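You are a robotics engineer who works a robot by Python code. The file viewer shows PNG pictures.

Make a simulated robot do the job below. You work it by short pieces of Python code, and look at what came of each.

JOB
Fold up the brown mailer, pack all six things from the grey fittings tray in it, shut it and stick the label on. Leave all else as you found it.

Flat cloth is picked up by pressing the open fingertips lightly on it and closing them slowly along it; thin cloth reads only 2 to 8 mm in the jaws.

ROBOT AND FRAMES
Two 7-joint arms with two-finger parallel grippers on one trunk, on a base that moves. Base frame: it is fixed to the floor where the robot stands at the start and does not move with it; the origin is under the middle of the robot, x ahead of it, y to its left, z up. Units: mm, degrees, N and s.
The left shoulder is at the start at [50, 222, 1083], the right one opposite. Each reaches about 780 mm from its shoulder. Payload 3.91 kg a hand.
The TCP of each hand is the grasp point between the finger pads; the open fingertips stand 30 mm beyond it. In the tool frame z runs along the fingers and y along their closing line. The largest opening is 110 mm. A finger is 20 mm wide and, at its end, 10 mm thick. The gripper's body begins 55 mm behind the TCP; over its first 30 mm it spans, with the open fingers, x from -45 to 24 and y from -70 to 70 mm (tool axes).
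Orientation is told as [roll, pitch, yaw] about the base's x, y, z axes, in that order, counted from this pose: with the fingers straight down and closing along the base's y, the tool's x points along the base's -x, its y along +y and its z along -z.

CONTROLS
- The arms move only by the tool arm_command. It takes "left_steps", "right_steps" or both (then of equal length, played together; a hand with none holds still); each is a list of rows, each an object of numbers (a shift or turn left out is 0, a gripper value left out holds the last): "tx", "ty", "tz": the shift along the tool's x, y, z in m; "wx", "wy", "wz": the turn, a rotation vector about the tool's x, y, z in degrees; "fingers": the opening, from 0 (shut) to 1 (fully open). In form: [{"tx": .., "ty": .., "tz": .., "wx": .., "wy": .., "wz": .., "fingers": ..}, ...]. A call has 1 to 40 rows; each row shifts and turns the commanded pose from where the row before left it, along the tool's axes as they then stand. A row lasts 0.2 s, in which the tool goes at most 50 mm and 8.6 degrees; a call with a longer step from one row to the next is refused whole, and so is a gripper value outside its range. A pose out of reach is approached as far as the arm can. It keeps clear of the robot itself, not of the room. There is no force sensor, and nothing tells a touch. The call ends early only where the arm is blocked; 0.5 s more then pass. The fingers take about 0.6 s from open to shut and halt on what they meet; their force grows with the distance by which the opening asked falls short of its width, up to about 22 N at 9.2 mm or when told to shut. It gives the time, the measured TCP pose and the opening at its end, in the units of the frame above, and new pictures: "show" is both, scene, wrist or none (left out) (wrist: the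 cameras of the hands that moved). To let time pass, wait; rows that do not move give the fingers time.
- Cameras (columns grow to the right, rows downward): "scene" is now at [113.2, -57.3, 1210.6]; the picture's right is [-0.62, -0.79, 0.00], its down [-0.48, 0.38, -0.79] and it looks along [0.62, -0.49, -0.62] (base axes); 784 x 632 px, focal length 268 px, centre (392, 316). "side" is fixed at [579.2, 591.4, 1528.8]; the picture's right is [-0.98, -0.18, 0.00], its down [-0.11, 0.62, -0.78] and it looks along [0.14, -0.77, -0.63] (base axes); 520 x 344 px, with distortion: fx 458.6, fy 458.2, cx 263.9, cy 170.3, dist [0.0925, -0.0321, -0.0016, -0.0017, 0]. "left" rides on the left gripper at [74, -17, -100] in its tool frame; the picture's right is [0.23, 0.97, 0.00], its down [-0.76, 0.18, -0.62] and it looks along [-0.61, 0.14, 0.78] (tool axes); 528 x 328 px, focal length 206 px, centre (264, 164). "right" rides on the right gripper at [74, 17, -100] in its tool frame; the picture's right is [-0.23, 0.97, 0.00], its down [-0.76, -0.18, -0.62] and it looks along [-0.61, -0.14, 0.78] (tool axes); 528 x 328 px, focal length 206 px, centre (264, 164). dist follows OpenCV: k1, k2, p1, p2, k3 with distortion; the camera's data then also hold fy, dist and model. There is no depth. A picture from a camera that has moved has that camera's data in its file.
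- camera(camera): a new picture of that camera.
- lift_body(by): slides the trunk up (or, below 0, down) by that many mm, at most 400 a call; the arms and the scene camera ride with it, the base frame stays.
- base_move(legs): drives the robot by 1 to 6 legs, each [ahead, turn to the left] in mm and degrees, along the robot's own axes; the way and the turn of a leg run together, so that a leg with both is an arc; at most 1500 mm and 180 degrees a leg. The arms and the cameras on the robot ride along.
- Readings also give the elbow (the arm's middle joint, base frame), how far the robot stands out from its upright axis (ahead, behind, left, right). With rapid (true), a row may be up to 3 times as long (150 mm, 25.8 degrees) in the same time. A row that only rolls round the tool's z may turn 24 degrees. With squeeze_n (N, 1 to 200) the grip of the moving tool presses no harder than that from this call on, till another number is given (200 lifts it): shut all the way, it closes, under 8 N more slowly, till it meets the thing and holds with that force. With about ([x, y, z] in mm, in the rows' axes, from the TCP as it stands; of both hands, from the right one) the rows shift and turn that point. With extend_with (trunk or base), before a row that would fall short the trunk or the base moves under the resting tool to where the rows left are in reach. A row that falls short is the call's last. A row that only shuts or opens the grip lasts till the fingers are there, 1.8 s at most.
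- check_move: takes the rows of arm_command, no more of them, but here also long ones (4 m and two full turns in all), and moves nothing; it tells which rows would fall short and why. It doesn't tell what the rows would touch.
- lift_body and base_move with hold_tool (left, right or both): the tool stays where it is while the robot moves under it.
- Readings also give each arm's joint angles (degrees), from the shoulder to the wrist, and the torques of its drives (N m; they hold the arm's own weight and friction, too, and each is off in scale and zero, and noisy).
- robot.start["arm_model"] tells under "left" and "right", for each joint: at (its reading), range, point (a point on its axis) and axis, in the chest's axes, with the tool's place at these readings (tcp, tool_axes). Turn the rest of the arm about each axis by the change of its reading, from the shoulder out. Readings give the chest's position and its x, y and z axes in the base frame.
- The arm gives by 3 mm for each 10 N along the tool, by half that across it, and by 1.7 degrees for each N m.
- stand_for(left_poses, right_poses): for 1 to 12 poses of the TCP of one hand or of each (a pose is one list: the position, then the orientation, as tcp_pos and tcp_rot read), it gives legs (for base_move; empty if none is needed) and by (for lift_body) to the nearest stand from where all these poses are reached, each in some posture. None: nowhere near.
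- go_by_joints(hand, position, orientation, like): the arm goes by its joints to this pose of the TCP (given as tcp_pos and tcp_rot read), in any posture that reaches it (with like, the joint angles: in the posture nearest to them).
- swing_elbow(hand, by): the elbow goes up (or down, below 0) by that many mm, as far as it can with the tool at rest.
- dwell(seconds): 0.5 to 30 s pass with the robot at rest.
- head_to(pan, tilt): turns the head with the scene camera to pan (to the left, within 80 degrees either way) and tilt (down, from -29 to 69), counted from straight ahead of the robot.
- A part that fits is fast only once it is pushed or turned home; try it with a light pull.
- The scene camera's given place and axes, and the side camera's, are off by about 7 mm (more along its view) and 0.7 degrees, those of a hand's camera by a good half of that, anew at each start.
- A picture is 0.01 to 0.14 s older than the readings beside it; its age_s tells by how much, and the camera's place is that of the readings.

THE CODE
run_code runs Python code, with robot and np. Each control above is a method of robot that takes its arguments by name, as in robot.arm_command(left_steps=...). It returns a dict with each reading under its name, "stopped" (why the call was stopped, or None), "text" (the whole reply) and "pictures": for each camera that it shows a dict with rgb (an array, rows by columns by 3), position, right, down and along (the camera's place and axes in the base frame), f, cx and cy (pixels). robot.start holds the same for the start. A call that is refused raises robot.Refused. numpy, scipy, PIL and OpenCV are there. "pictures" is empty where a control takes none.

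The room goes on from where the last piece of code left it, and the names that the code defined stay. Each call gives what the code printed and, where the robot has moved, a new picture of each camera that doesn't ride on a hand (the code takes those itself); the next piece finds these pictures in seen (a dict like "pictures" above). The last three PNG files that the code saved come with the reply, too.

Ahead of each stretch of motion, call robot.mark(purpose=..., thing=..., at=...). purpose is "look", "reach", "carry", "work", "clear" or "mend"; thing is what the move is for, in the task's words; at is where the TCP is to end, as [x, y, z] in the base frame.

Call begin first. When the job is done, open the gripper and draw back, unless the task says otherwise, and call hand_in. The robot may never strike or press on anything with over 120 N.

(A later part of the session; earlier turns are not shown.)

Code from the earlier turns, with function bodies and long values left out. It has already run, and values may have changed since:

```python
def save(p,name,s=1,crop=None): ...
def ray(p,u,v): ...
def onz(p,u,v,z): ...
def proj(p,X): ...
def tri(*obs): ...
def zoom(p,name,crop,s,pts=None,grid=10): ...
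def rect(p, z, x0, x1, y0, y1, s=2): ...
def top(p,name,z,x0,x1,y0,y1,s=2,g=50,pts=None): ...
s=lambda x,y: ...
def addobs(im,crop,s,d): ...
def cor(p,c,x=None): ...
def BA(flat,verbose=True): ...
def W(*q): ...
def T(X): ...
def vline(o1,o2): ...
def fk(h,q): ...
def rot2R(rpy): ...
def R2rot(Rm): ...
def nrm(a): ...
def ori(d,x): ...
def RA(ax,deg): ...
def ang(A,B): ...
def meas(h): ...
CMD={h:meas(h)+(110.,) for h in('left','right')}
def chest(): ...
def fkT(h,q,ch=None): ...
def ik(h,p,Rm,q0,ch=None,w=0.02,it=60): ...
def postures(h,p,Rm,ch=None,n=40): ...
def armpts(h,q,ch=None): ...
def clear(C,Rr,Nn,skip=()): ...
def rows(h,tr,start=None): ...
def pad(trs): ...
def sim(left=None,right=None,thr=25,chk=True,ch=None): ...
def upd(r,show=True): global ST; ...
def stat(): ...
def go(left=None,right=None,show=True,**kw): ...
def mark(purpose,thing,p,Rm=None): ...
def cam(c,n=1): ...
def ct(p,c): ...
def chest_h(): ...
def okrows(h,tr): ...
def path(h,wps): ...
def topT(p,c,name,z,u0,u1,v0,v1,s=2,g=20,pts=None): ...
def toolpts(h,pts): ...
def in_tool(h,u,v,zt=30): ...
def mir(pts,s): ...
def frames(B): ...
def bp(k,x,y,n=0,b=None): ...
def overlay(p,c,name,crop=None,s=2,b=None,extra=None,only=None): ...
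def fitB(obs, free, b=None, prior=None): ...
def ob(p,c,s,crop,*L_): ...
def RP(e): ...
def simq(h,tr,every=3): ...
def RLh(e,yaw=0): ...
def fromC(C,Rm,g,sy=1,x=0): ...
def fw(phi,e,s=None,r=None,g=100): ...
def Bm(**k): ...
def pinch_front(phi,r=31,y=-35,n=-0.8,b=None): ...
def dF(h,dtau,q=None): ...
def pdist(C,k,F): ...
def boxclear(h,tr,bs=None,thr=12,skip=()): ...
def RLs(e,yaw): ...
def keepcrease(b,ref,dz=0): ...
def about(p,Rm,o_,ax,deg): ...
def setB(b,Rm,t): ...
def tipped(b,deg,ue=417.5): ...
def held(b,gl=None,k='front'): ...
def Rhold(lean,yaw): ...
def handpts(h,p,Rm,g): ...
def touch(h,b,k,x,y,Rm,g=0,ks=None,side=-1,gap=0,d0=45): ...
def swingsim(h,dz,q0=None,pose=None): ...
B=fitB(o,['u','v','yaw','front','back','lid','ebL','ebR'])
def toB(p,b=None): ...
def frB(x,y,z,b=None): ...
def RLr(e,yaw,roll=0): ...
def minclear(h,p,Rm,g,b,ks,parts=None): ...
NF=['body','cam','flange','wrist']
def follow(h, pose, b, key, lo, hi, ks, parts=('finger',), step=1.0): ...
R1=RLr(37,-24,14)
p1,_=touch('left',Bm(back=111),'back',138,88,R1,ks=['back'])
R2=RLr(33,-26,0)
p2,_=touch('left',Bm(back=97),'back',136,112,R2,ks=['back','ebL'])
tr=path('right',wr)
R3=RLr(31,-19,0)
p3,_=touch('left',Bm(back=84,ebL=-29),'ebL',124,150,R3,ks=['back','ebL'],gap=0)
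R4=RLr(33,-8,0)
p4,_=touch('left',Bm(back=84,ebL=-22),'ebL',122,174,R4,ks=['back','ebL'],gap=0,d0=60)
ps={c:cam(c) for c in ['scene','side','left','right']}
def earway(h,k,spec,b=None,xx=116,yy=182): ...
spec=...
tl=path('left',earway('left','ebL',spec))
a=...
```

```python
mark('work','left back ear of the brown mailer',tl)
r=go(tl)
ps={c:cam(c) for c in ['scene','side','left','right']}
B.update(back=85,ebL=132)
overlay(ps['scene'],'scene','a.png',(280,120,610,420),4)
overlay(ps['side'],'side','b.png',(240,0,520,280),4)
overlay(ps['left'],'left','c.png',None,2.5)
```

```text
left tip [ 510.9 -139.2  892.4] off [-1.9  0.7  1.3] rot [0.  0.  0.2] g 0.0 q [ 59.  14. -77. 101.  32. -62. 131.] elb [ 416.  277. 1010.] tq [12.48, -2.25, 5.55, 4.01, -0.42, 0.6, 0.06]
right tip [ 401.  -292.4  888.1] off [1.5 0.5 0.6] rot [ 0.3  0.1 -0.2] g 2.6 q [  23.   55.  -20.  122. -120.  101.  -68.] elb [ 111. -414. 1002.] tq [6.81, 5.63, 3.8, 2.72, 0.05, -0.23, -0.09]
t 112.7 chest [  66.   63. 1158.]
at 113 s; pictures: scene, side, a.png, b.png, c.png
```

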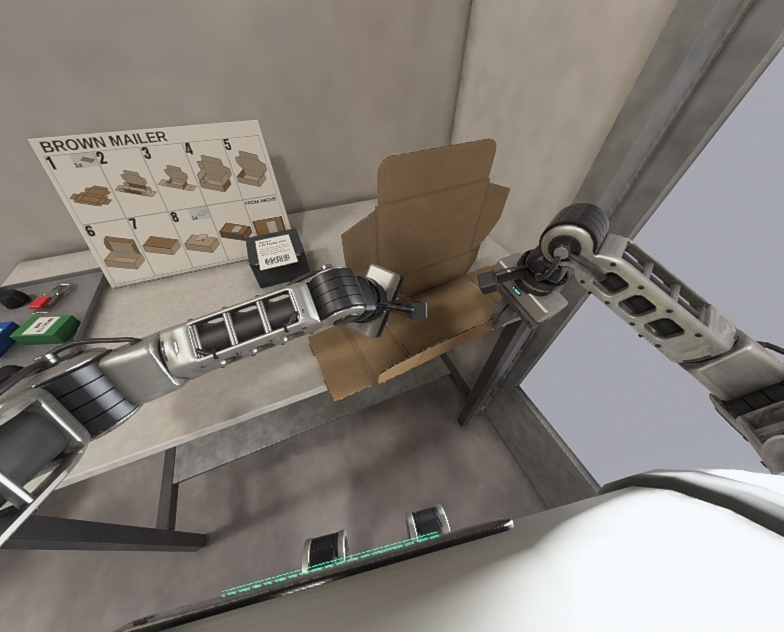

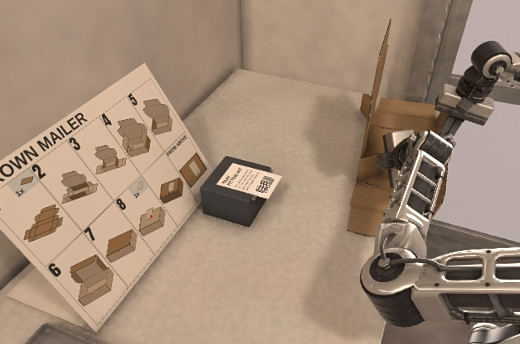

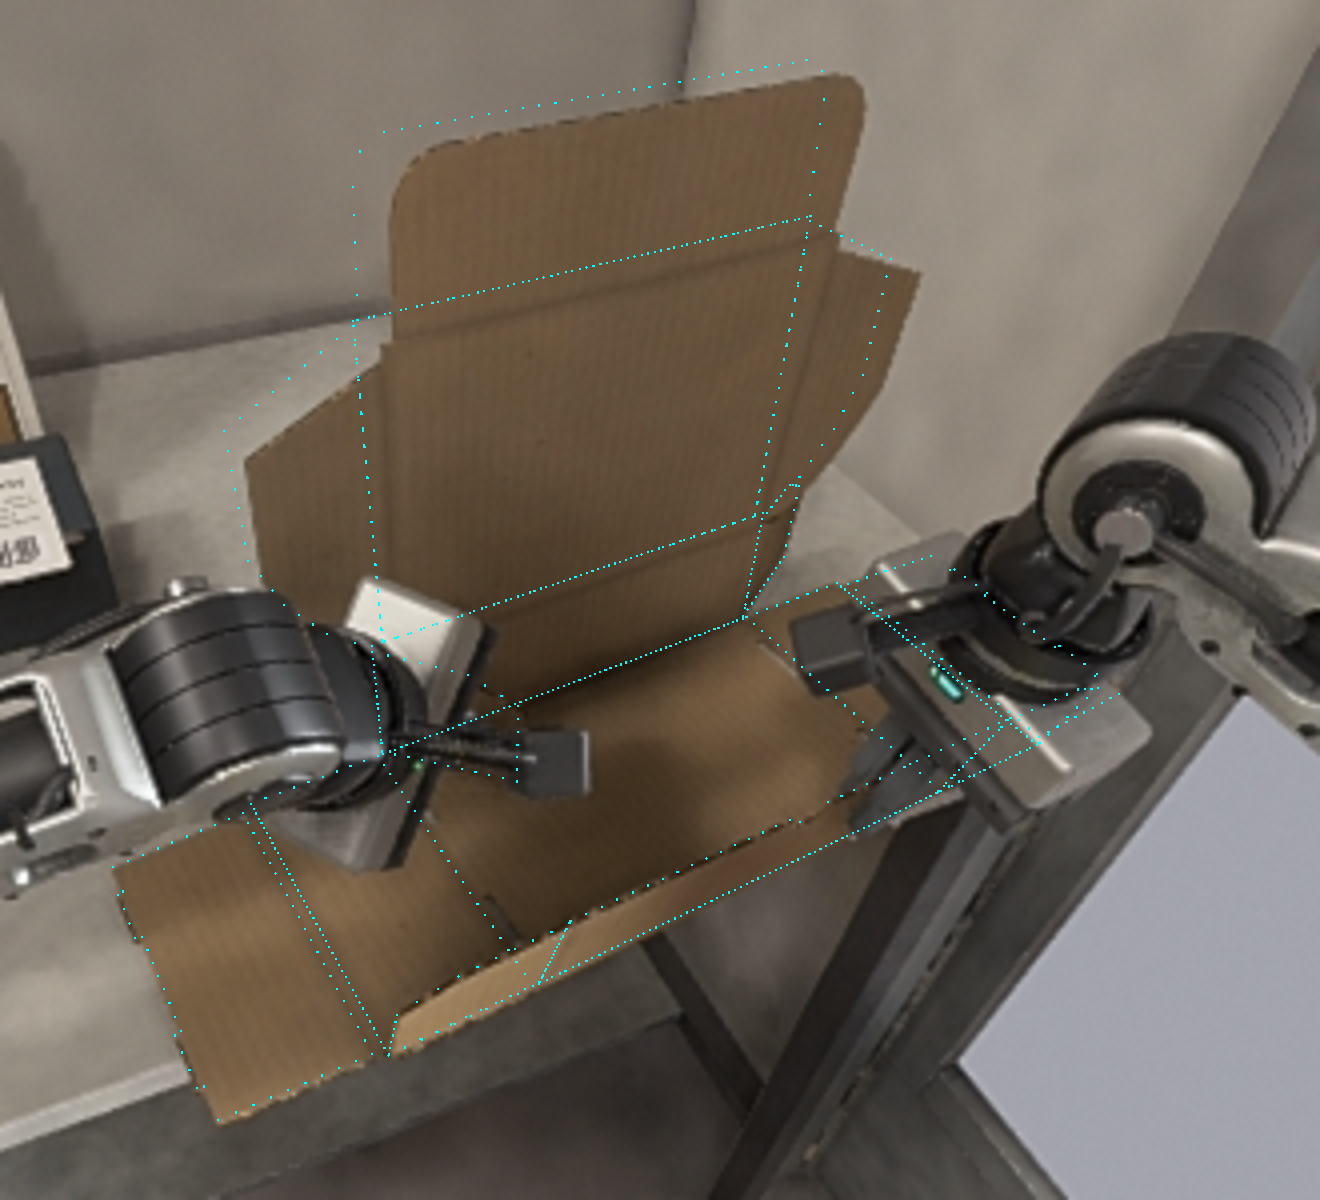

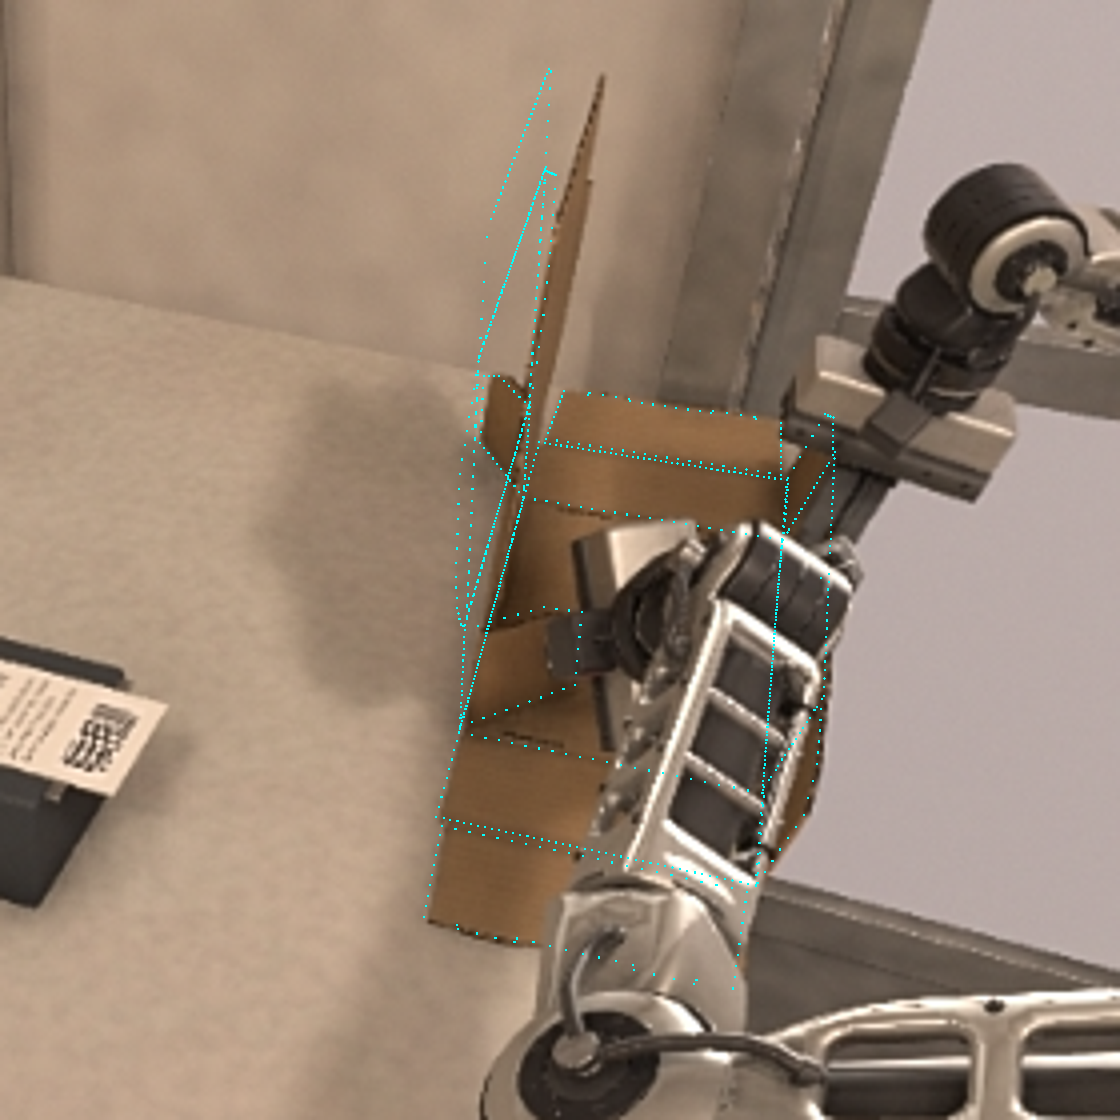

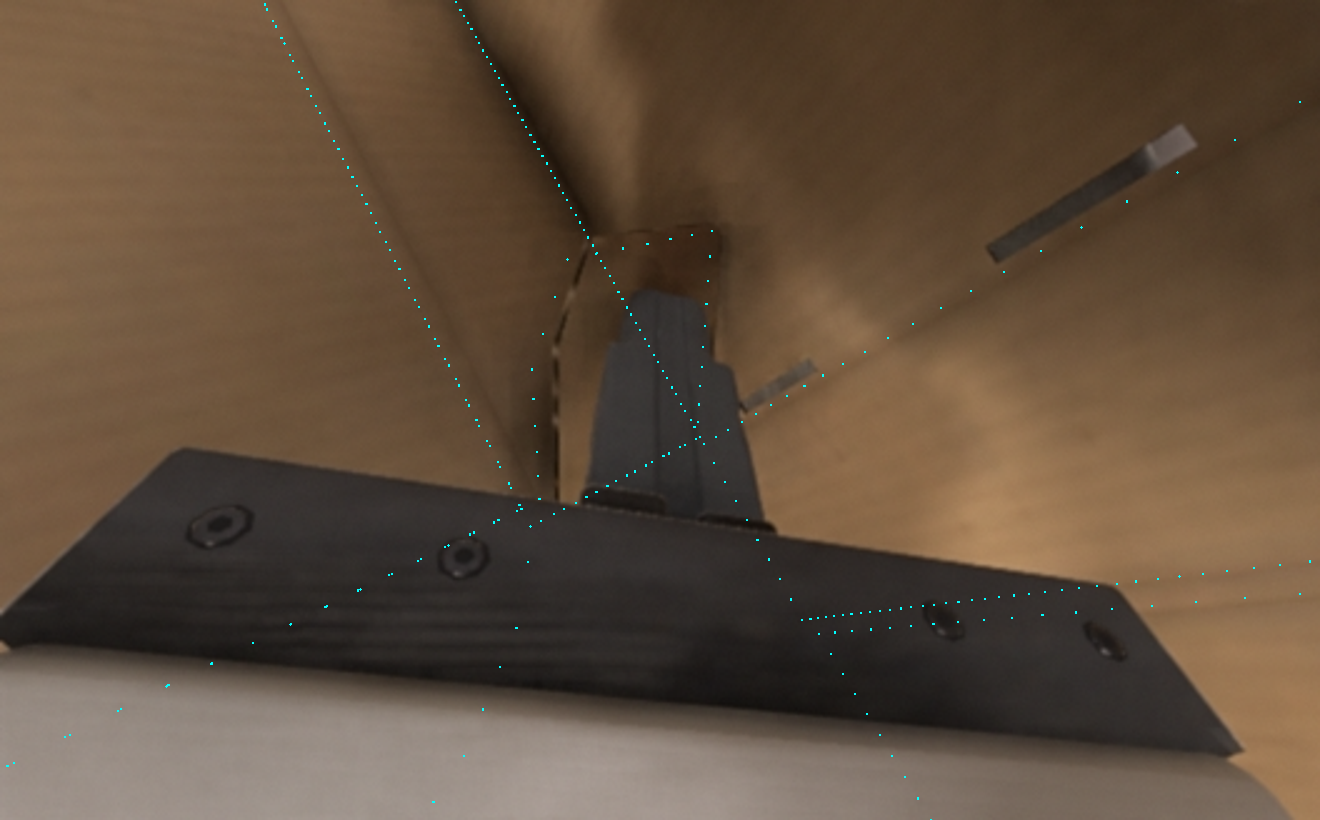

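```python
B.update(back=91,ebL=133)
pa,_=touch('left',B,'efL',-118,182,RLr(40,5),ks=['efL'],gap=4,d0=40);print(toB(pa))
tl=path('left',[(.6,frB(0,150,42),RLr(43,25),0),(.6,frB(-62,218,42),RLr(41,14),0),(.4,frB(-104,216,38),RLr(40,8),0),(.4,pa,RLr(40,5),0)])
for i,ps_ in enumerate(tl):
    print(i,toB(ps_[0]).round(0),minclear('left',*ps_,B,['dL','lid','back']),minclear('left',*ps_,B,['efL','front']),minclear('left',*ps_,B,['outL','inL']))
sim(tl,chk=False);simq('left',tl)
```

```text
[-110.51  182.     30.74]
0 [ 30. 106.  39.] (19.8, 'dL', np.str_('body')) (49.6, 'efL', np.str_('body')) (36.5, 'outL', np.str_('finger'))
1 [ 16. 127.  41.] (30.8, 'dL', np.str_('body')) (47.4, 'efL', np.str_('body')) (35.9, 'outL', np.str_('finger'))
2 [ -0. 150.  42.] (44.9, 'dL', np.str_('body')) (53.2, 'efL', np.str_('body')) (36.8, 'outL', np.str_('finger'))
3 [-18. 176.  42.] (68.2, 'dL', np.str_('body')) (56.1, 'efL', np.str_('finger')) (36.7, 'outL', np.str_('finger'))
4 [-40. 204.  42.] (98.7, 'dL', np.str_('body')) (39.4, 'efL', np.str_('finger')) (36.6, 'inL', np.str_('finger'))
5 [-62. 218.  42.] (122.9, 'dL', np.str_('body')) (24.2, 'efL', np.str_('finger')) (36.5, 'inL', np.str_('finger'))
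6 [-87. 219.  41.] (142.9, 'dL', np.str_('body')) (10.3, 'efL', np.str_('finger')) (35.5, 'inL', np.str_('finger'))
7 [-104.  216.   38.] (154.6, 'dL', np.str_('body')) (9.4, 'efL', np.str_('finger')) (38.2, 'inL', np.str_('finger'))
8 [-108.  199.   34.] (150.2, 'dL', np.str_('body')) (4.1, 'efL', np.str_('finger')) (34.4, 'outL', np.str_('finger'))
9 [-111.  182.   31.] (147.2, 'dL', np.str_('body')) (3.7, 'efL', np.str_('finger')) (32.9, 'outL', np.str_('finger'))
n 10 near {} hands (np.float64(62.0), 'cam', 'cam', 0)
left q [ 53.  36. -85. 130.  39. -48. 113.] elbow [ 387.  388. 1008.] max step 35 3.9
0 [ 504. -128.  892.] [ 58.  18. -78. 105.  33. -61. 130.] elb [ 416.  293. 1010.] 0.0
3 [450. -62. 895.] [ 56.  34. -79. 122.  38. -55. 123.] elb [ 398.  377. 1017.] 0.0
6 [377. -26. 894.] [ 52.  44. -82. 135.  38. -49. 116.] elb [ 373.  425. 1022.] 0.0
9 [358. -65. 884.] [ 53.  36. -85. 130.  39. -48. 113.] elb [ 387.  388. 1008.] 0.0
at 113 s; pictures: none, as the robot has not moved
```

```python
spec=[(.4,3,RLr(40,4),{}),(.55,45,RLr(41,2),{}),(.55,90,RLr(43,0),{}),(.7,138,RLr(46,-8),{})]
we=earway('left','efL',spec,xx=119)
tl=path('left',[(.6,frB(0,150,42),RLr(43,25),0),(.6,frB(-62,221,42),RLr(41,14),0),(.4,frB(-108,219,39),RLr(40,8),0),(.4,frB(-113,190,37),RLr(40,5),0)]+we)
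a=0
for i,ps_ in enumerate(tl):
    b=Bm()
    if i>9:a=follow('left',ps_,b,'efL',0,min(a+30,170),['efL']);b['efL']=a
    if i>4:print(i,a,toB(ps_[0]).round(0),minclear('left',*ps_,b,['efL'],['finger']),minclear('left',*ps_,b,['efL','front'],NF),minclear('left',*ps_,{**b,'ebL':95},['outL','inL','ebL','dL','base']))
sim(tl);simq('left',tl)
```

```text
3 [-103.  183.   33.] (15, 'efL')
45 [-59. 174.  43.] (10, 'efL')
90 [-34. 133.  48.] (6, 'efL')
138 [-45.  89.  46.] (8, 'efL')
5 0 [-62. 221.  42.] (25.8, 'efL', np.str_('finger')) (89.3, 'efL', np.str_('body')) (36.5, 'inL', np.str_('finger'))
6 0 [-90. 222.  41.] (13.4, 'efL', np.str_('finger')) (90.8, 'efL', np.str_('body')) (36.1, 'inL', np.str_('finger'))
7 0 [-108.  219.   39.] (13.7, 'efL', np.str_('finger')) (88.4, 'efL', np.str_('body')) (41.2, 'inL', np.str_('finger'))
8 0 [-111.  205.   38.] (6.6, 'efL', np.str_('finger')) (76.9, 'efL', np.str_('body')) (40.3, 'outL', np.str_('finger'))
9 0 [-113.  190.   37.] (6.9, 'efL', np.str_('finger')) (64.8, 'efL', np.str_('body')) (39.4, 'outL', np.str_('finger'))
10 0.0 [-110.  186.   35.] (4.1, 'efL', np.str_('finger')) (59.9, 'efL', np.str_('body')) (35.9, 'outL', np.str_('finger'))
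11 3.0 [-103.  183.   33.] (-0.2, 'efL', np.str_('finger')) (55.9, 'efL', np.str_('body')) (31.2, 'outL', np.str_('finger'))
12 15.0 [-89. 180.  36.] (-0.2, 'efL', np.str_('finger')) (54.5, 'efL', np.str_('body')) (30.1, 'outL', np.str_('finger'))
13 34.0 [-70. 177.  40.] (-0.5, 'efL', np.str_('finger')) (59.8, 'efL', np.str_('body')) (34.6, 'outL', np.str_('finger'))
14 48.0 [-55. 172.  43.] (-0.5, 'efL', np.str_('finger')) (65.6, 'efL', np.str_('body')) (38.0, 'outL', np.str_('finger'))
15 65.0 [-43. 159.  46.] (-0.3, 'efL', np.str_('finger')) (68.8, 'efL', np.str_('body')) (40.6, 'outL', np.str_('finger'))
16 83.0 [-35. 141.  48.] (-0.2, 'efL', np.str_('finger')) (71.3, 'efL', np.str_('body')) (33.4, 'ebL', np.str_('finger'))
17 97.0 [-35. 126.  48.] (-0.1, 'efL', np.str_('finger')) (69.2, 'efL', np.str_('body')) (28.2, 'ebL', np.str_('finger'))
18 115.0 [-39. 110.  47.] (-0.4, 'efL', np.str_('finger')) (67.7, 'efL', np.str_('body')) (29.5, 'ebL', np.str_('finger'))
19 131.0 [-43.  96.  46.] (-0.0, 'efL', np.str_('finger')) (64.8, 'efL', np.str_('body')) (31.2, 'ebL', np.str_('finger'))
20 138.0 [-45.  89.  46.] (-0.3, 'efL', np.str_('finger')) (62.0, 'efL', np.str_('body')) (33.2, 'ebL', np.str_('finger'))
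n 21 near {} hands (np.float64(58.0), 'body', 'cam', 20)
left q [ 71.  18. -87.  98.  78. -46.  81.] elbow [ 440.  288. 1064.] max step 36 3.9
every row is in reach
0 [ 504. -128.  892.] [ 58.  18. -78. 105.  33. -61. 130.] elb [ 416.  293. 1010.] 0.0
3 [450. -61. 895.] [ 56.  34. -79. 123.  38. -55. 123.] elb [ 398.  378. 1017.] 0.0
6 [375. -23. 894.] [ 52.  45. -82. 136.  37. -49. 116.] elb [ 371.  428. 1022.] 0.0
9 [355. -57. 890.] [ 53.  38. -84. 132.  39. -49. 113.] elb [ 386.  395. 1012.] 0.0
12 [379. -65. 889.] [ 57.  37. -85. 127.  47. -45. 107.] elb [ 396.  390. 1025.] 0.0
15 [427. -82. 899.] [ 65.  34. -86. 116.  63. -42.  96.] elb [ 418.  371. 1052.] 0.0
18 [ 436. -130.  900.] [ 69.  23. -87. 104.  72. -45.  88.] elb [ 436.  315. 1061.] 0.0
20 [ 431. -152.  899.] [ 71.  18. -87.  98.  78. -46.  81.] elb [ 440.  288. 1064.] 0.0
at 113 s; pictures: scene, side
```

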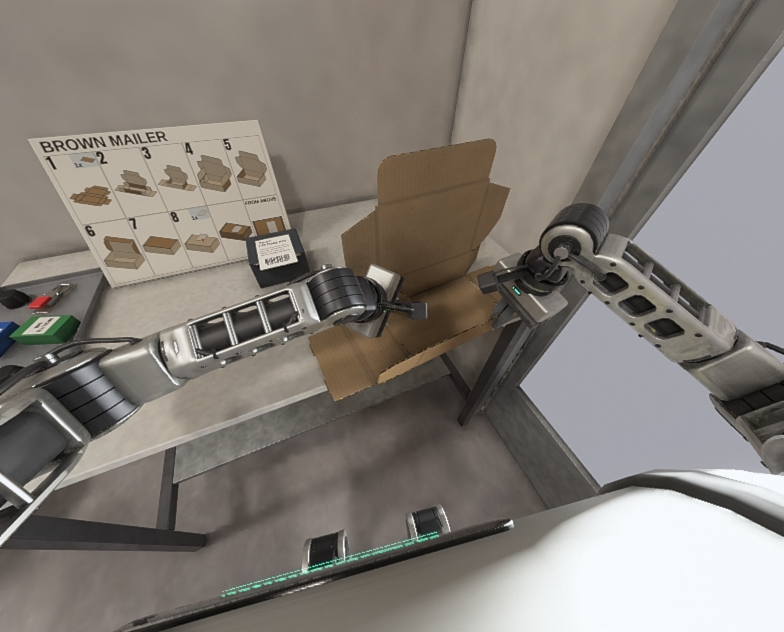

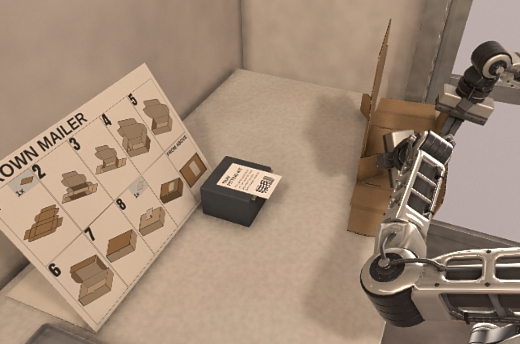

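```python
we=earway('left','efL',[(.4,5,RLr(40,4),{})],xx=119,yy=190)+earway('left','efL',[(.6,45,RLr(41,2),{})],xx=119,yy=186)
tl=path('left',[(.6,frB(0,150,42),RLr(43,25),0),(.6,frB(-62,221,42),RLr(41,14),0),(.4,frB(-108,220,39),RLr(40,8),0),(.4,frB(-114,196,36),RLr(40,5),0)]+we)
mark('work','left front ear of the brown mailer',tl)
r=go(tl)
ps={c:cam(c) for c in ['scene','side','left','right']}
B.update(efL=45,ebL=95)
overlay(ps['scene'],'scene','a.png',(280,120,610,420),4)
overlay(ps['side'],'side','b.png',(240,0,520,280),4)
overlay(ps['right'],'right','c.png',None,2.5)
```

```text
5 [-99. 191.  34.] (14, 'efL')
45 [-56. 177.  43.] (10, 'efL')
left tip [414.1 -65.5 897.7] off [ 1.4 -0.2  1.3] rot [-0.2 -0.1 -0.2] g 0.0 q [ 63.  37. -86. 120.  59. -42.  98.] elb [ 410.  390. 1045.] tq [11.66, 0.74, 5.85, 2.23, -0.05, 0.69, 0.02]
right tip [ 401.3 -292.1  888.1] off [1.8 0.8 0.5] rot [ 0.3  0.  -0.4] g 2.6 q [  23.   54.  -20.  122. -120.  101.  -68.] elb [ 112. -413. 1002.] tq [7.0, 6.15, 3.57, 2.62, 0.02, 0.27, -0.21]
t 116.6 chest [  66.   66. 1160.]
at 117 s; pictures: scene, side, a.png, b.png, c.png
```

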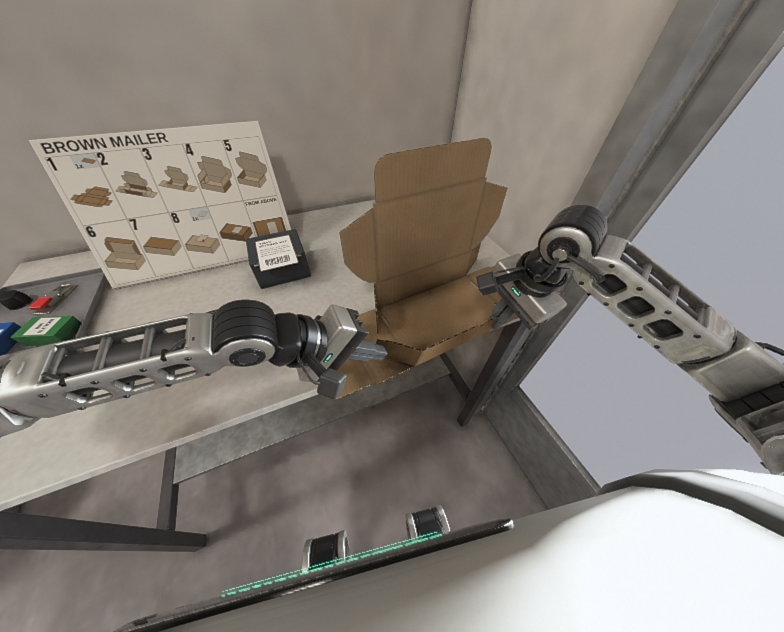

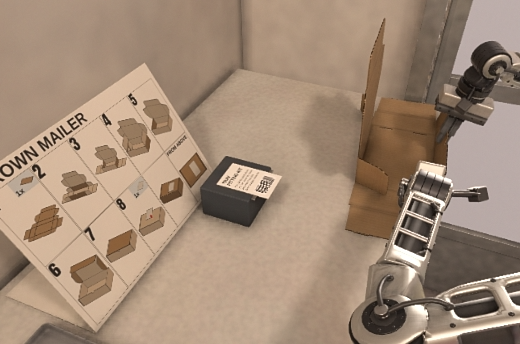

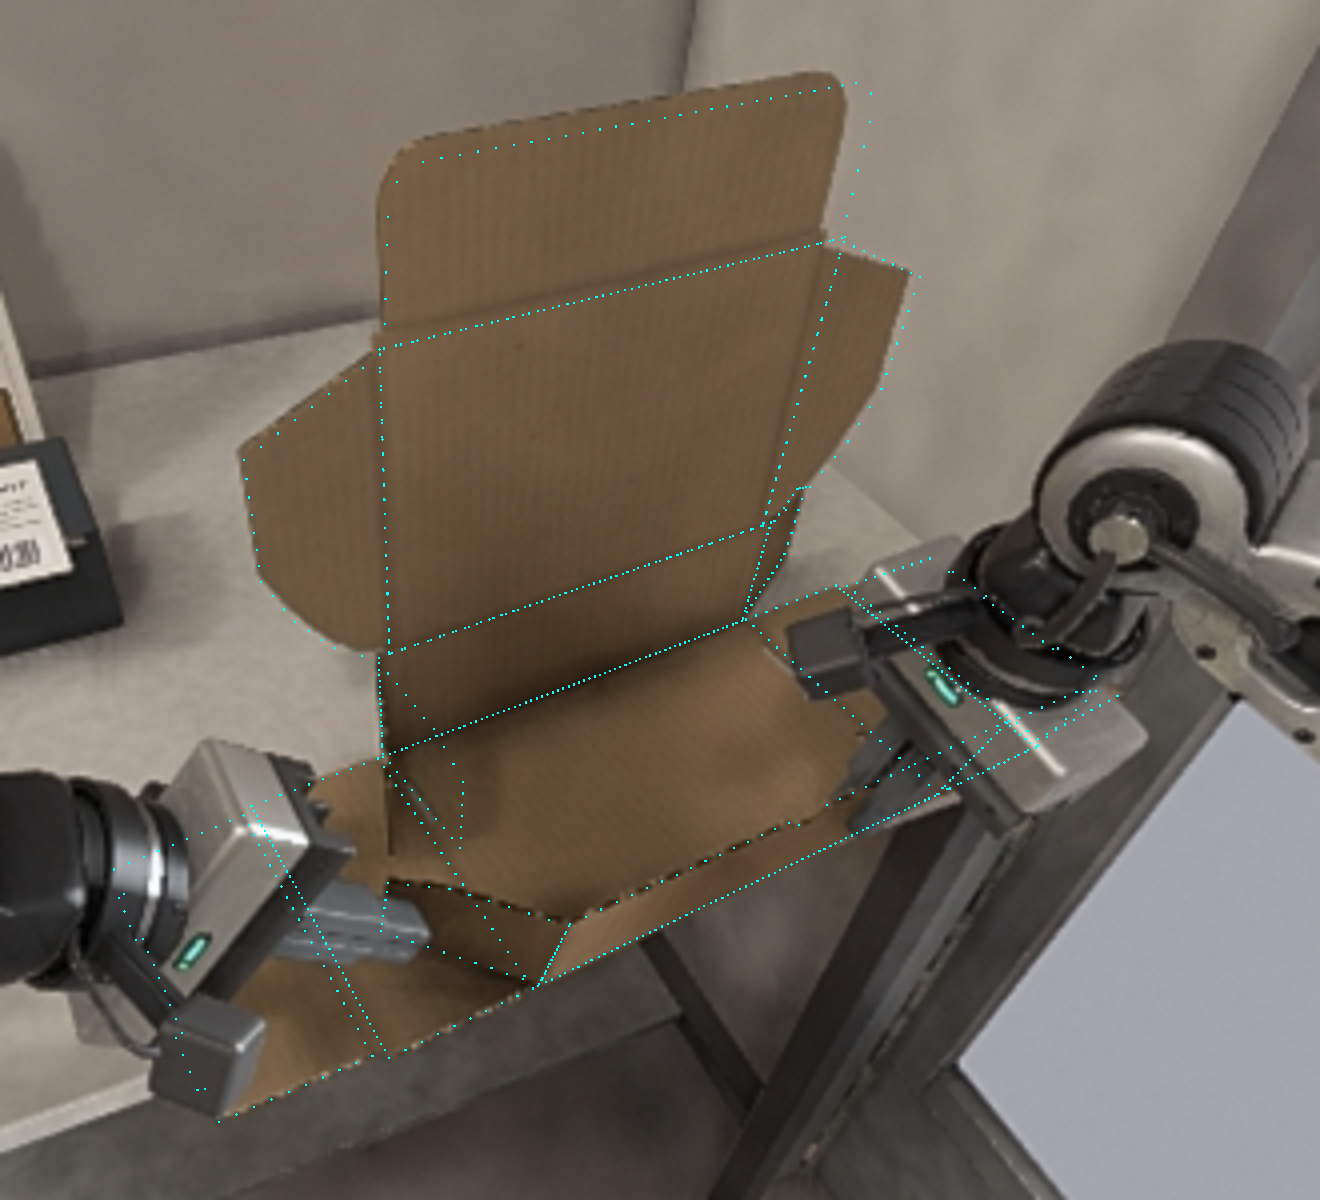

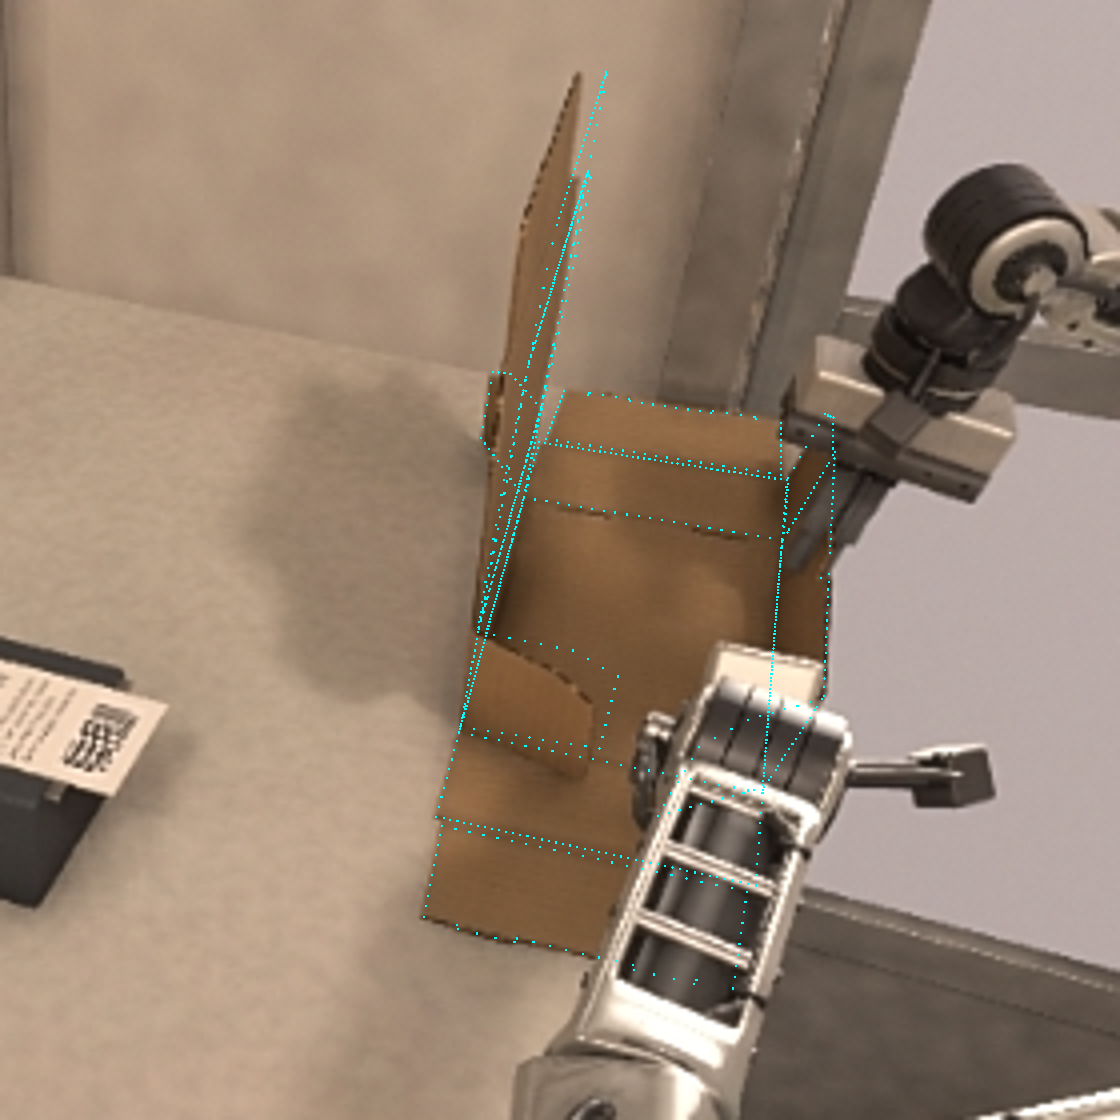

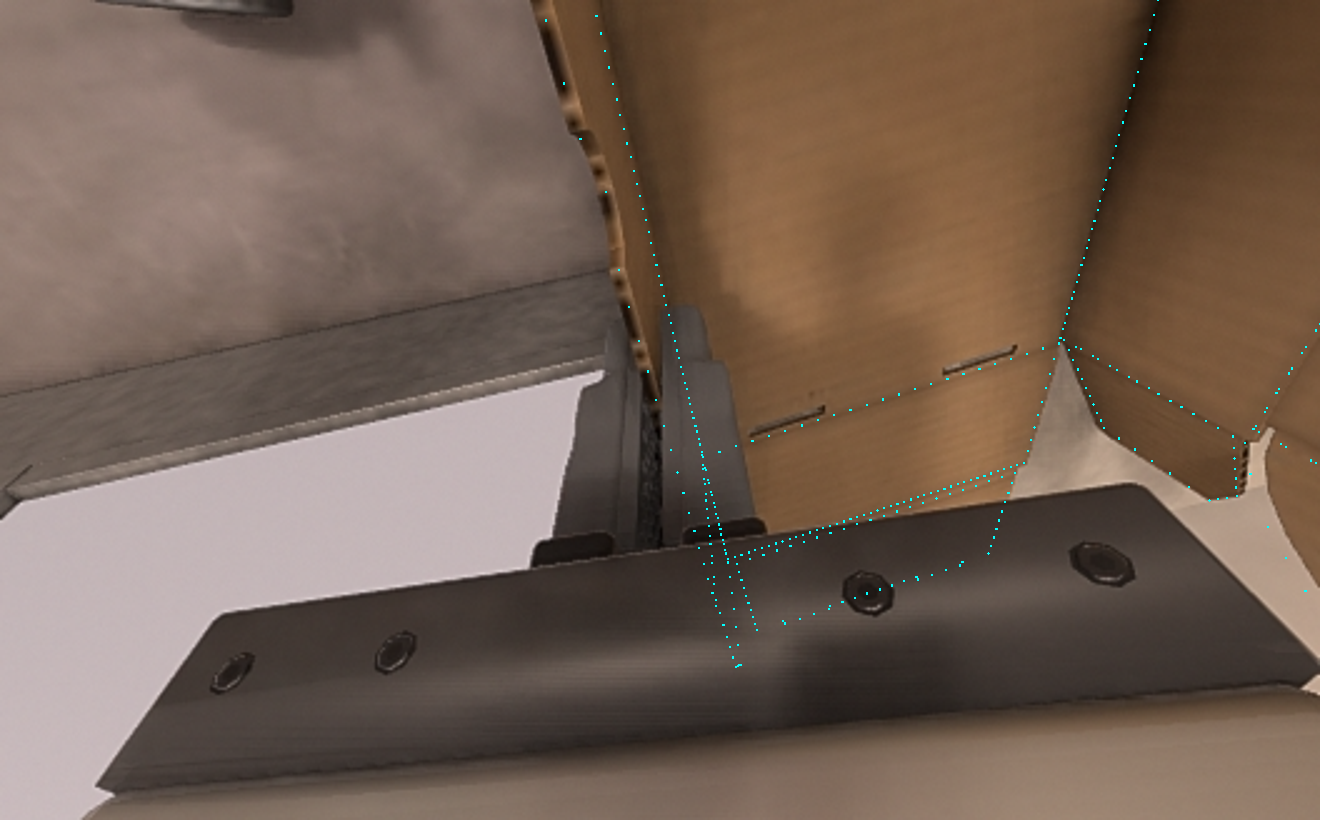

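```python
B.update(back=88.3,ebL=70)
we=earway('left','efL',[(.55,90,RLr(43,0),{}),(.7,140,RLr(46,-8),{})],xx=119)
we.append((1.2,we[-1][1],we[-1][2],0))
Rlow=RLr(10,25)
wl=we+[(.55,frB(-22,150,52),RLr(42,0),0),(.5,frB(-55,218,52),RLr(32,10),0),(.5,np.array([366,22,882.]),RLr(20,20),0),(.5,np.array([366,24,834.]),RLr(11,25),0),(.5,np.array([397,6,828.]),Rlow,0)]
tl=path('left',wl)
for i,ps_ in enumerate(tl):
    b=Bm(efL=70)
    if i>11:print(i,toB(ps_[0]).round(0),minclear('left',*ps_,b,['efL','front','ebL']),minclear('left',*ps_,b,['outL','inL','base']))
sim(tl);simq('left',tl,2)
```

```text
90 [-34. 133.  48.] (6, 'efL')
140 [-47.  87.  45.] (8, 'efL')
12 [-43.  95.  47.] (1.6, 'efL', np.str_('finger')) (41.6, 'base', np.str_('finger'))
13 [-30. 121.  50.] (-4.6, 'efL', np.str_('finger')) (44.9, 'base', np.str_('finger'))
14 [-22. 150.  52.] (-6.4, 'efL', np.str_('finger')) (46.6, 'outL', np.str_('finger'))
15 [-29. 177.  52.] (18.9, 'efL', np.str_('finger')) (46.2, 'outL', np.str_('finger'))
16 [-47. 206.  52.] (51.5, 'efL', np.str_('finger')) (45.7, 'inL', np.str_('finger'))
17 [-64. 230.  51.] (81.6, 'efL', np.str_('finger')) (43.7, 'inL', np.str_('finger'))
18 [-84. 255.  42.] (113.3, 'efL', np.str_('finger')) (34.4, 'inL', np.str_('finger'))
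19 [-94. 268.  29.] (130.3, 'efL', np.str_('finger')) (25.3, 'inL', np.str_('finger'))
20 [-94. 269.   9.] (133.6, 'efL', np.str_('finger')) (11.0, 'inL', np.str_('finger'))
21 [-94. 270. -14.] (136.6, 'efL', np.str_('finger')) (10.3, 'inL', np.str_('finger'))
22 [-91. 268. -21.] (135.0, 'efL', np.str_('finger')) (12.2, 'inL', np.str_('finger'))
23 [-76. 257. -24.] (120.9, 'efL', np.str_('finger')) (4.4, 'inL', np.str_('finger'))
24 [-65. 249. -25.] (110.5, 'efL', np.str_('finger')) (3.4, 'inL', np.str_('finger'))
n 25 near {('left', 'blue', 'elbow'): (np.float64(16.0), 24), ('left', 'table', 'finger'): (np.float64(12.2), 24), ('left', 'table', 'body'): (np.float64(17.8), 24)} hands (np.float64(56.1), 'body', 'cam', 6)
left q [ -5.  42. -50. 118. -24.  -2. 136.] elbow [187. 458. 927.] max step 36 6.7
every row is in reach
0 [422. -76. 898.] [ 64.  34. -86. 117.  61. -42.  97.] elb [ 416.  377. 1050.] 0.0
2 [ 438. -110.  901.] [ 68.  27. -86. 108.  67. -44.  92.] elb [ 431.  338. 1057.] 0.0
4 [ 432. -144.  899.] [ 70.  19. -87. 100.  75. -45.  84.] elb [ 439.  298. 1063.] 0.0
6 [ 430. -153.  898.] [ 71.  17. -87.  98.  77. -46.  81.] elb [ 441.  286. 1064.] 0.0
8 [ 430. -153.  898.] [ 71.  17. -87.  98.  77. -46.  81.] elb [ 441.  286. 1064.] 0.0
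10 [ 430. -153.  898.] [ 71.  17. -87.  98.  77. -46.  81.] elb [ 441.  286. 1064.] 0.0
12 [ 433. -145.  900.] [ 70.  19. -87.  99.  77. -46.  82.] elb [ 440.  296. 1064.] 0.0
14 [449. -89. 905.] [ 68.  31. -86. 110.  71. -41.  89.] elb [ 426.  362. 1062.] 0.0
16 [419. -36. 905.] [ 57.  46. -83. 127.  48. -35. 106.] elb [ 381.  433. 1040.] 0.0
18 [377.  10. 895.] [ 29.  56. -73. 138.  13. -27. 123.] elb [ 297.  489. 1006.] 0.0
20 [366.  23. 862.] [ -1.  53. -56. 132. -16. -14. 134.] elb [211. 494. 966.] 0.0
22 [369.  22. 832.] [-13.  44. -46. 123. -26.  -2. 134.] elb [159. 473. 938.] 0.0
24 [397.   6. 828.] [ -5.  42. -50. 118. -24.  -2. 136.] elb [187. 458. 927.] 0.0
at 117 s; pictures: scene, side
```

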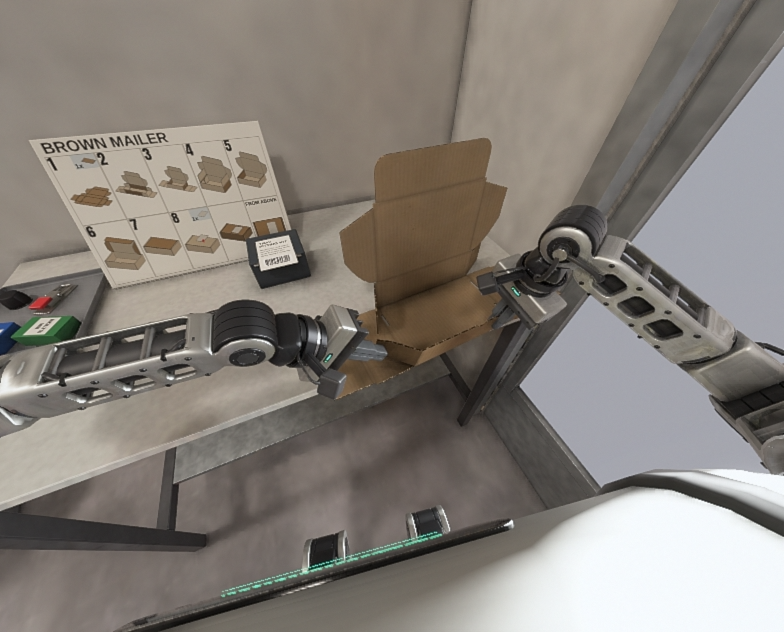

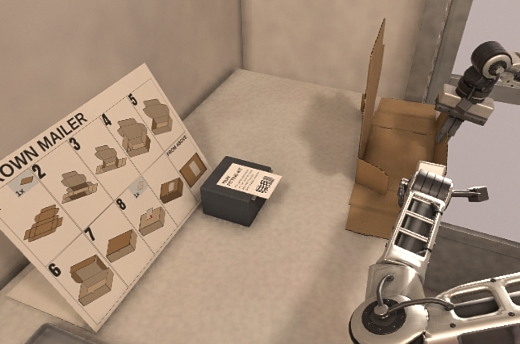

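```python
Rlow=RLr(29,24)
wl=we+[(.55,frB(-30,148,52),RLr(44,0),0),(.5,frB(-55,218,52),RLr(38,10),0),(.5,np.array([367,20,880.]),RLr(32,19),0),(.5,np.array([367,20,827.]),RLr(29,24),0),(.5,np.array([396,6,817.]),Rlow,0)]
tl=path('left',wl)
for i,ps_ in enumerate(tl):
    b=Bm(efL=70)
    if i>17:print(i,toB(ps_[0]).round(0),minclear('left',*ps_,b,['outL','inL','base']))
sim(tl,chk=False);simq('left',tl,2)
# dry run of the raise
save_cmd=CMD['left'];CMD['left']=tl[-1]
wu=[]
for dur,th,x,Rm in[(.7,14,-58,RLr(30,22)),(.7,35,-38,RLr(36,14)),(.7,62,-15,RLr(50,6)),(.8,90,-5,RLr(68,3))]:
    p,inf=touch('left',Bm(outL=th),'inL',x,258,Rm,ks=['inL'],d0=50);wu.append((dur,p,Rm,0));print(th,toB(p).round(0),inf)
tu=path('left',wu);CMD['left']=save_cmd
sim(tl+tu,chk=False);simq('left',tl+tu,3)
a=0
for i,ps_ in enumerate(tu):
    a=follow('left',ps_,B,'outL',0,min(a+25,120),['inL','outL']);b=Bm(outL=a,ebL=88,efL=88)
    print(i,a,toB(ps_[0]).round(0),minclear('left',*ps_,b,['inL','outL'],NF),minclear('left',*ps_,b,['dL','lid']))
```

```text
18 [-83. 254.  41.] (34.5, 'inL', np.str_('finger'))
19 [-94. 266.  27.] (24.4, 'inL', np.str_('finger'))
20 [-94. 266.   5.] (9.7, 'inL', np.str_('finger'))
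21 [-94. 266. -19.] (11.4, 'inL', np.str_('finger'))
22 [-91. 264. -29.] (13.0, 'inL', np.str_('finger'))
23 [-77. 255. -34.] (4.4, 'inL', np.str_('finger'))
24 [-66. 249. -36.] (-0.0, 'inL', np.str_('finger'))
n 25 near {('left', 'table', 'finger'): (np.float64(12.3), 24), ('left', 'table', 'body'): (np.float64(16.3), 24)} hands (np.float64(56.1), 'body', 'cam', 6)
left q [ 25.  49. -77. 126.  -4. -30. 135.] elbow [290. 465. 972.] max step 35 5.0
0 [422. -76. 898.] [ 64.  34. -86. 117.  61. -42.  97.] elb [ 416.  377. 1050.] 0.0
2 [ 438. -110.  901.] [ 68.  27. -86. 108.  67. -44.  92.] elb [ 431.  338. 1057.] 0.0
4 [ 432. -144.  899.] [ 70.  19. -87. 100.  75. -45.  84.] elb [ 439.  298. 1063.] 0.0
6 [ 430. -153.  898.] [ 71.  17. -87.  98.  77. -46.  81.] elb [ 441.  286. 1064.] 0.0
8 [ 430. -153.  898.] [ 71.  17. -87.  98.  77. -46.  81.] elb [ 441.  286. 1064.] 0.0
10 [ 430. -153.  898.] [ 71.  17. -87.  98.  77. -46.  81.] elb [ 441.  286. 1064.] 0.0
12 [ 432. -146.  900.] [ 70.  18. -87.  99.  76. -46.  83.] elb [ 440.  295. 1065.] 0.0
14 [441. -91. 905.] [ 69.  30. -86. 111.  69. -44.  92.] elb [ 429.  355. 1065.] 0.0
16 [418. -36. 905.] [ 61.  43. -85. 127.  51. -41. 108.] elb [ 394.  421. 1051.] 0.0
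18 [379.  10. 894.] [ 44.  54. -82. 140.  24. -40. 123.] elb [ 336.  473. 1026.] 0.0
20 [367.  20. 858.] [ 28.  55. -79. 138.   1. -36. 132.] elb [292. 484. 995.] 0.0
22 [370.  19. 824.] [ 20.  52. -76. 131.  -9. -31. 136.] elb [272. 479. 975.] 0.0
24 [396.   6. 817.] [ 25.  49. -77. 126.  -4. -30. 135.] elb [290. 465. 972.] 0.0
14 [-58. 260.   8.] (23, 'inL')
35 [-38. 244.  61.] (16, 'inL')
62 [-15. 199. 109.] (10, 'inL')
90 [ -5. 139. 130.] (9, 'inL')
n 40 near {('left', 'table', 'finger'): (np.float64(8.9), 27), ('left', 'table', 'body'): (np.float64(14.6), 28)} hands (np.float64(56.1), 'body', 'cam', 6)
left q [ 94.  15. -90.  96.  92. -69.  96.] elbow [ 456.  272. 1182.] max step 35 5.6
0 [422. -76. 898.] [ 64.  34. -86. 117.  61. -42.  97.] elb [ 416.  377. 1050.] 0.0
3 [ 436. -128.  900.] [ 69.  23. -87. 104.  71. -44.  89.] elb [ 436.  318. 1060.] 0.0
6 [ 430. -153.  898.] [ 71.  17. -87.  98.  77. -46.  81.] elb [ 441.  286. 1064.] 0.0
9 [ 430. -153.  898.] [ 71.  17. -87.  98.  77. -46.  81.] elb [ 441.  286. 1064.] 0.0
12 [ 432. -146.  900.] [ 70.  18. -87.  99.  76. -46.  83.] elb [ 440.  295. 1065.] 0.0
15 [433. -64. 905.] [ 66.  37. -86. 118.  62. -42.  99.] elb [ 416.  388. 1060.] 0.0
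18 [379.  10. 894.] [ 44.  54. -82. 140.  24. -40. 123.] elb [ 336.  473. 1026.] 0.0
21 [367.  20. 834.] [ 21.  53. -77. 134.  -7. -33. 135.] elb [275. 481. 980.] 0.0
24 [396.   6. 817.] [ 25.  49. -77. 126.  -4. -30. 135.] elb [290. 465. 972.] 0.0
27 [401.  17. 852.] [ 32.  54. -79. 132.   5. -32. 133.] elb [ 307.  478. 1001.] 0.0
30 [416.  11. 895.] [ 52.  55. -85. 134.  29. -34. 123.] elb [ 349.  473. 1046.] 0.0
33 [438. -14. 940.] [ 75.  47. -90. 128.  62. -41. 108.] elb [ 403.  435. 1105.] 0.0
36 [457. -57. 971.] [ 88.  31. -90. 113.  83. -56. 100.] elb [ 445.  355. 1152.] 0.0
39 [467. -99. 983.] [ 94.  15. -90.  96.  92. -69.  96.] elb [ 456.  272. 1182.] 0.0
0 2.0 [-65. 252. -29.] (45.0, 'inL', np.str_('body')) (191.7, 'dL', np.str_('body'))
1 6.0 [-63. 256. -16.] (48.9, 'inL', np.str_('body')) (188.2, 'dL', np.str_('body'))
2 10.0 [-60. 259.  -1.] (53.8, 'inL', np.str_('body')) (183.3, 'dL', np.str_('body'))
3 15.0 [-57. 260.  13.] (55.9, 'inL', np.str_('body')) (177.0, 'dL', np.str_('body'))
4 21.0 [-52. 257.  27.] (56.5, 'inL', np.str_('body')) (166.2, 'dL', np.str_('body'))
5 27.0 [-46. 252.  42.] (57.3, 'inL', np.str_('body')) (152.7, 'dL', np.str_('body'))
6 33.0 [-39. 246.  57.] (58.1, 'inL', np.str_('body')) (138.5, 'dL', np.str_('body'))
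7 39.0 [-33. 238.  72.] (60.1, 'inL', np.str_('body')) (122.4, 'dL', np.str_('body'))
8 47.0 [-26. 226.  87.] (61.4, 'inL', np.str_('body')) (101.3, 'dL', np.str_('body'))
9 55.0 [-19. 211. 101.] (62.6, 'inL', np.str_('body')) (80.1, 'dL', np.str_('body'))
10 63.0 [-14. 197. 110.] (63.1, 'inL', np.str_('body')) (65.6, 'dL', np.str_('body'))
11 71.0 [-11. 180. 118.] (62.4, 'inL', np.str_('body')) (57.4, 'dL', np.str_('body'))
12 79.0 [ -8. 162. 124.] (62.1, 'inL', np.str_('body')) (51.0, 'dL', np.str_('body'))
13 86.0 [ -6. 146. 128.] (63.6, 'inL', np.str_('body')) (47.3, 'dL', np.str_('body'))
14 90.0 [ -5. 139. 130.] (65.2, 'inL', np.str_('body')) (45.9, 'dL', np.str_('body'))
at 117 s; pictures: none, as the robot has not moved
```

```python
found=[]
def scan(name,v,d=0):
    if isinstance(v,dict):
        if 'rgb' in v and 'position' in v: found.append((name,v));return
        if d<3:
            for k,x in list(v.items()):scan(name+'.'+str(k),x,d+1)
    elif isinstance(v,(list,tuple)) and d<2 and len(v)<30:
        for i,x in enumerate(v):scan(name+f'[{i}]',x,d+1)
for k,v in list(globals().items()):
    if not k.startswith('__') and k!='found':scan(k,v)
scan('start',robot.start)
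Xw=W(np.array([230,520,880.]));good=[]
for n,p in found:
    d=Xw-np.array(p['position']);z=d@np.array(p['along'])
    if z>0:
        x=p['cx']+p['f']*(d@np.array(p['right']))/z;y=p['cy']+p['f']*(d@np.array(p['down']))/z
        if 0<x<p['rgb'].shape[1] and 0<y<p['rgb'].shape[0]:print(n,round(x),round(y),p['rgb'].shape);good.append((n,p))
from PIL import Image
for i,(n,p) in enumerate(good[:2]):Image.fromarray(p['rgb']).save(f'old{i}.png')
```

```text
S1 178 372 (632, 784, 3)
IMG.S1[1] 178 372 (632, 784, 3)
cS1 180 366 (632, 784, 3)
at 117 s; pictures: old0.png, old1.png
```

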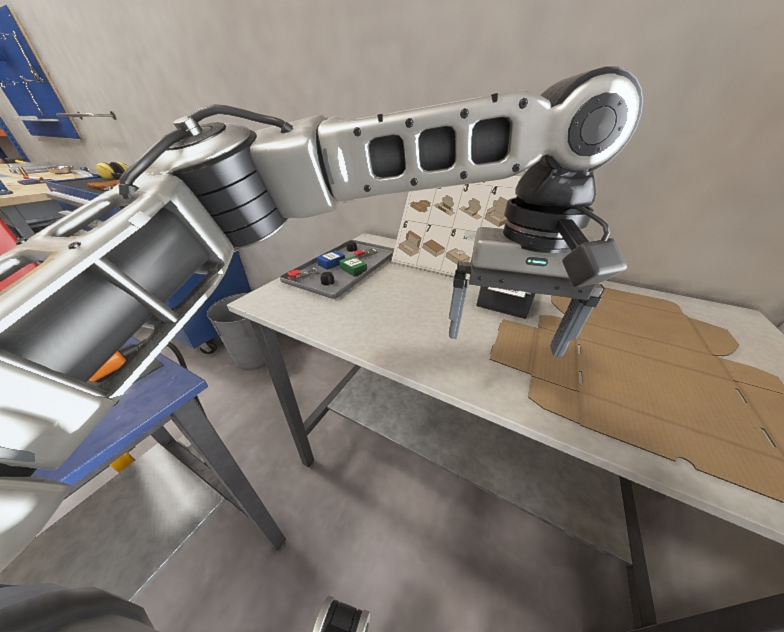

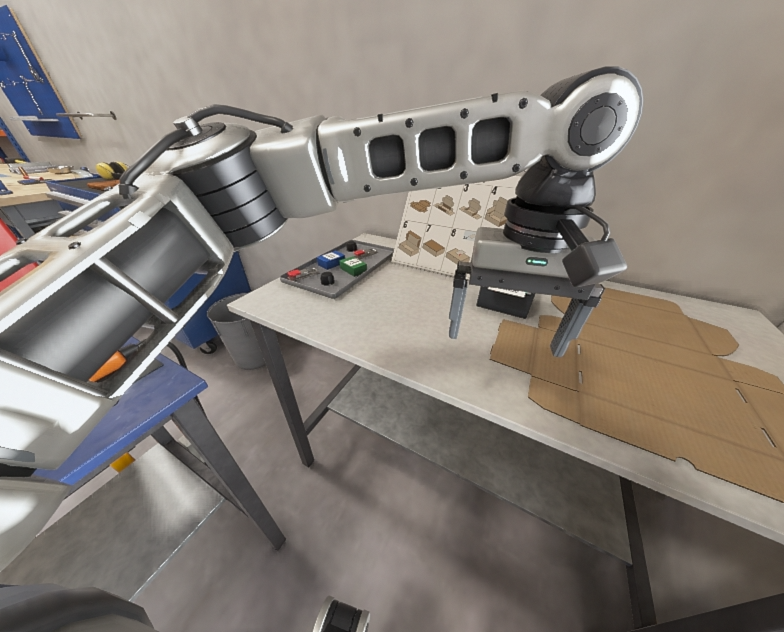

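```python
mark('work','left front ear of the brown mailer',tl[:12])
r=go(tl[:12],show=False)
mark('reach','left side wall of the brown mailer',tl)
r=go(tl[12:])
ps={c:cam(c) for c in ['scene','side','left','right']}
B.update(efL=72)
overlay(ps['scene'],'scene','a.png',(280,120,610,420),4)
overlay(ps['side'],'side','b.png',(240,0,520,280),4)
overlay(ps['left'],'left','c.png',None,2.5)
```

```text
left tip [396.9   5.5 816.9] off [ 0.9 -0.5 -0.1] rot [ 0.2  0.1 -0.1] g 0.0 q [ 23.  49. -75. 126.  -1. -30. 131.] elb [285. 464. 968.] tq [6.83, 2.32, 3.03, 5.39, -0.14, 0.54, 0.02]
right tip [ 401.2 -292.4  888.1] off [1.7 0.5 0.6] rot [ 0.2 -0.1 -0.2] g 2.6 q [  23.   55.  -20.  122. -120.  101.  -68.] elb [ 107. -416. 1002.] tq [7.39, 5.38, 3.46, 2.46, -0.11, 0.03, -0.06]
t 122.2 chest [  65.   64. 1158.]
at 122 s; pictures: scene, side, a.png, b.png, c.png
```

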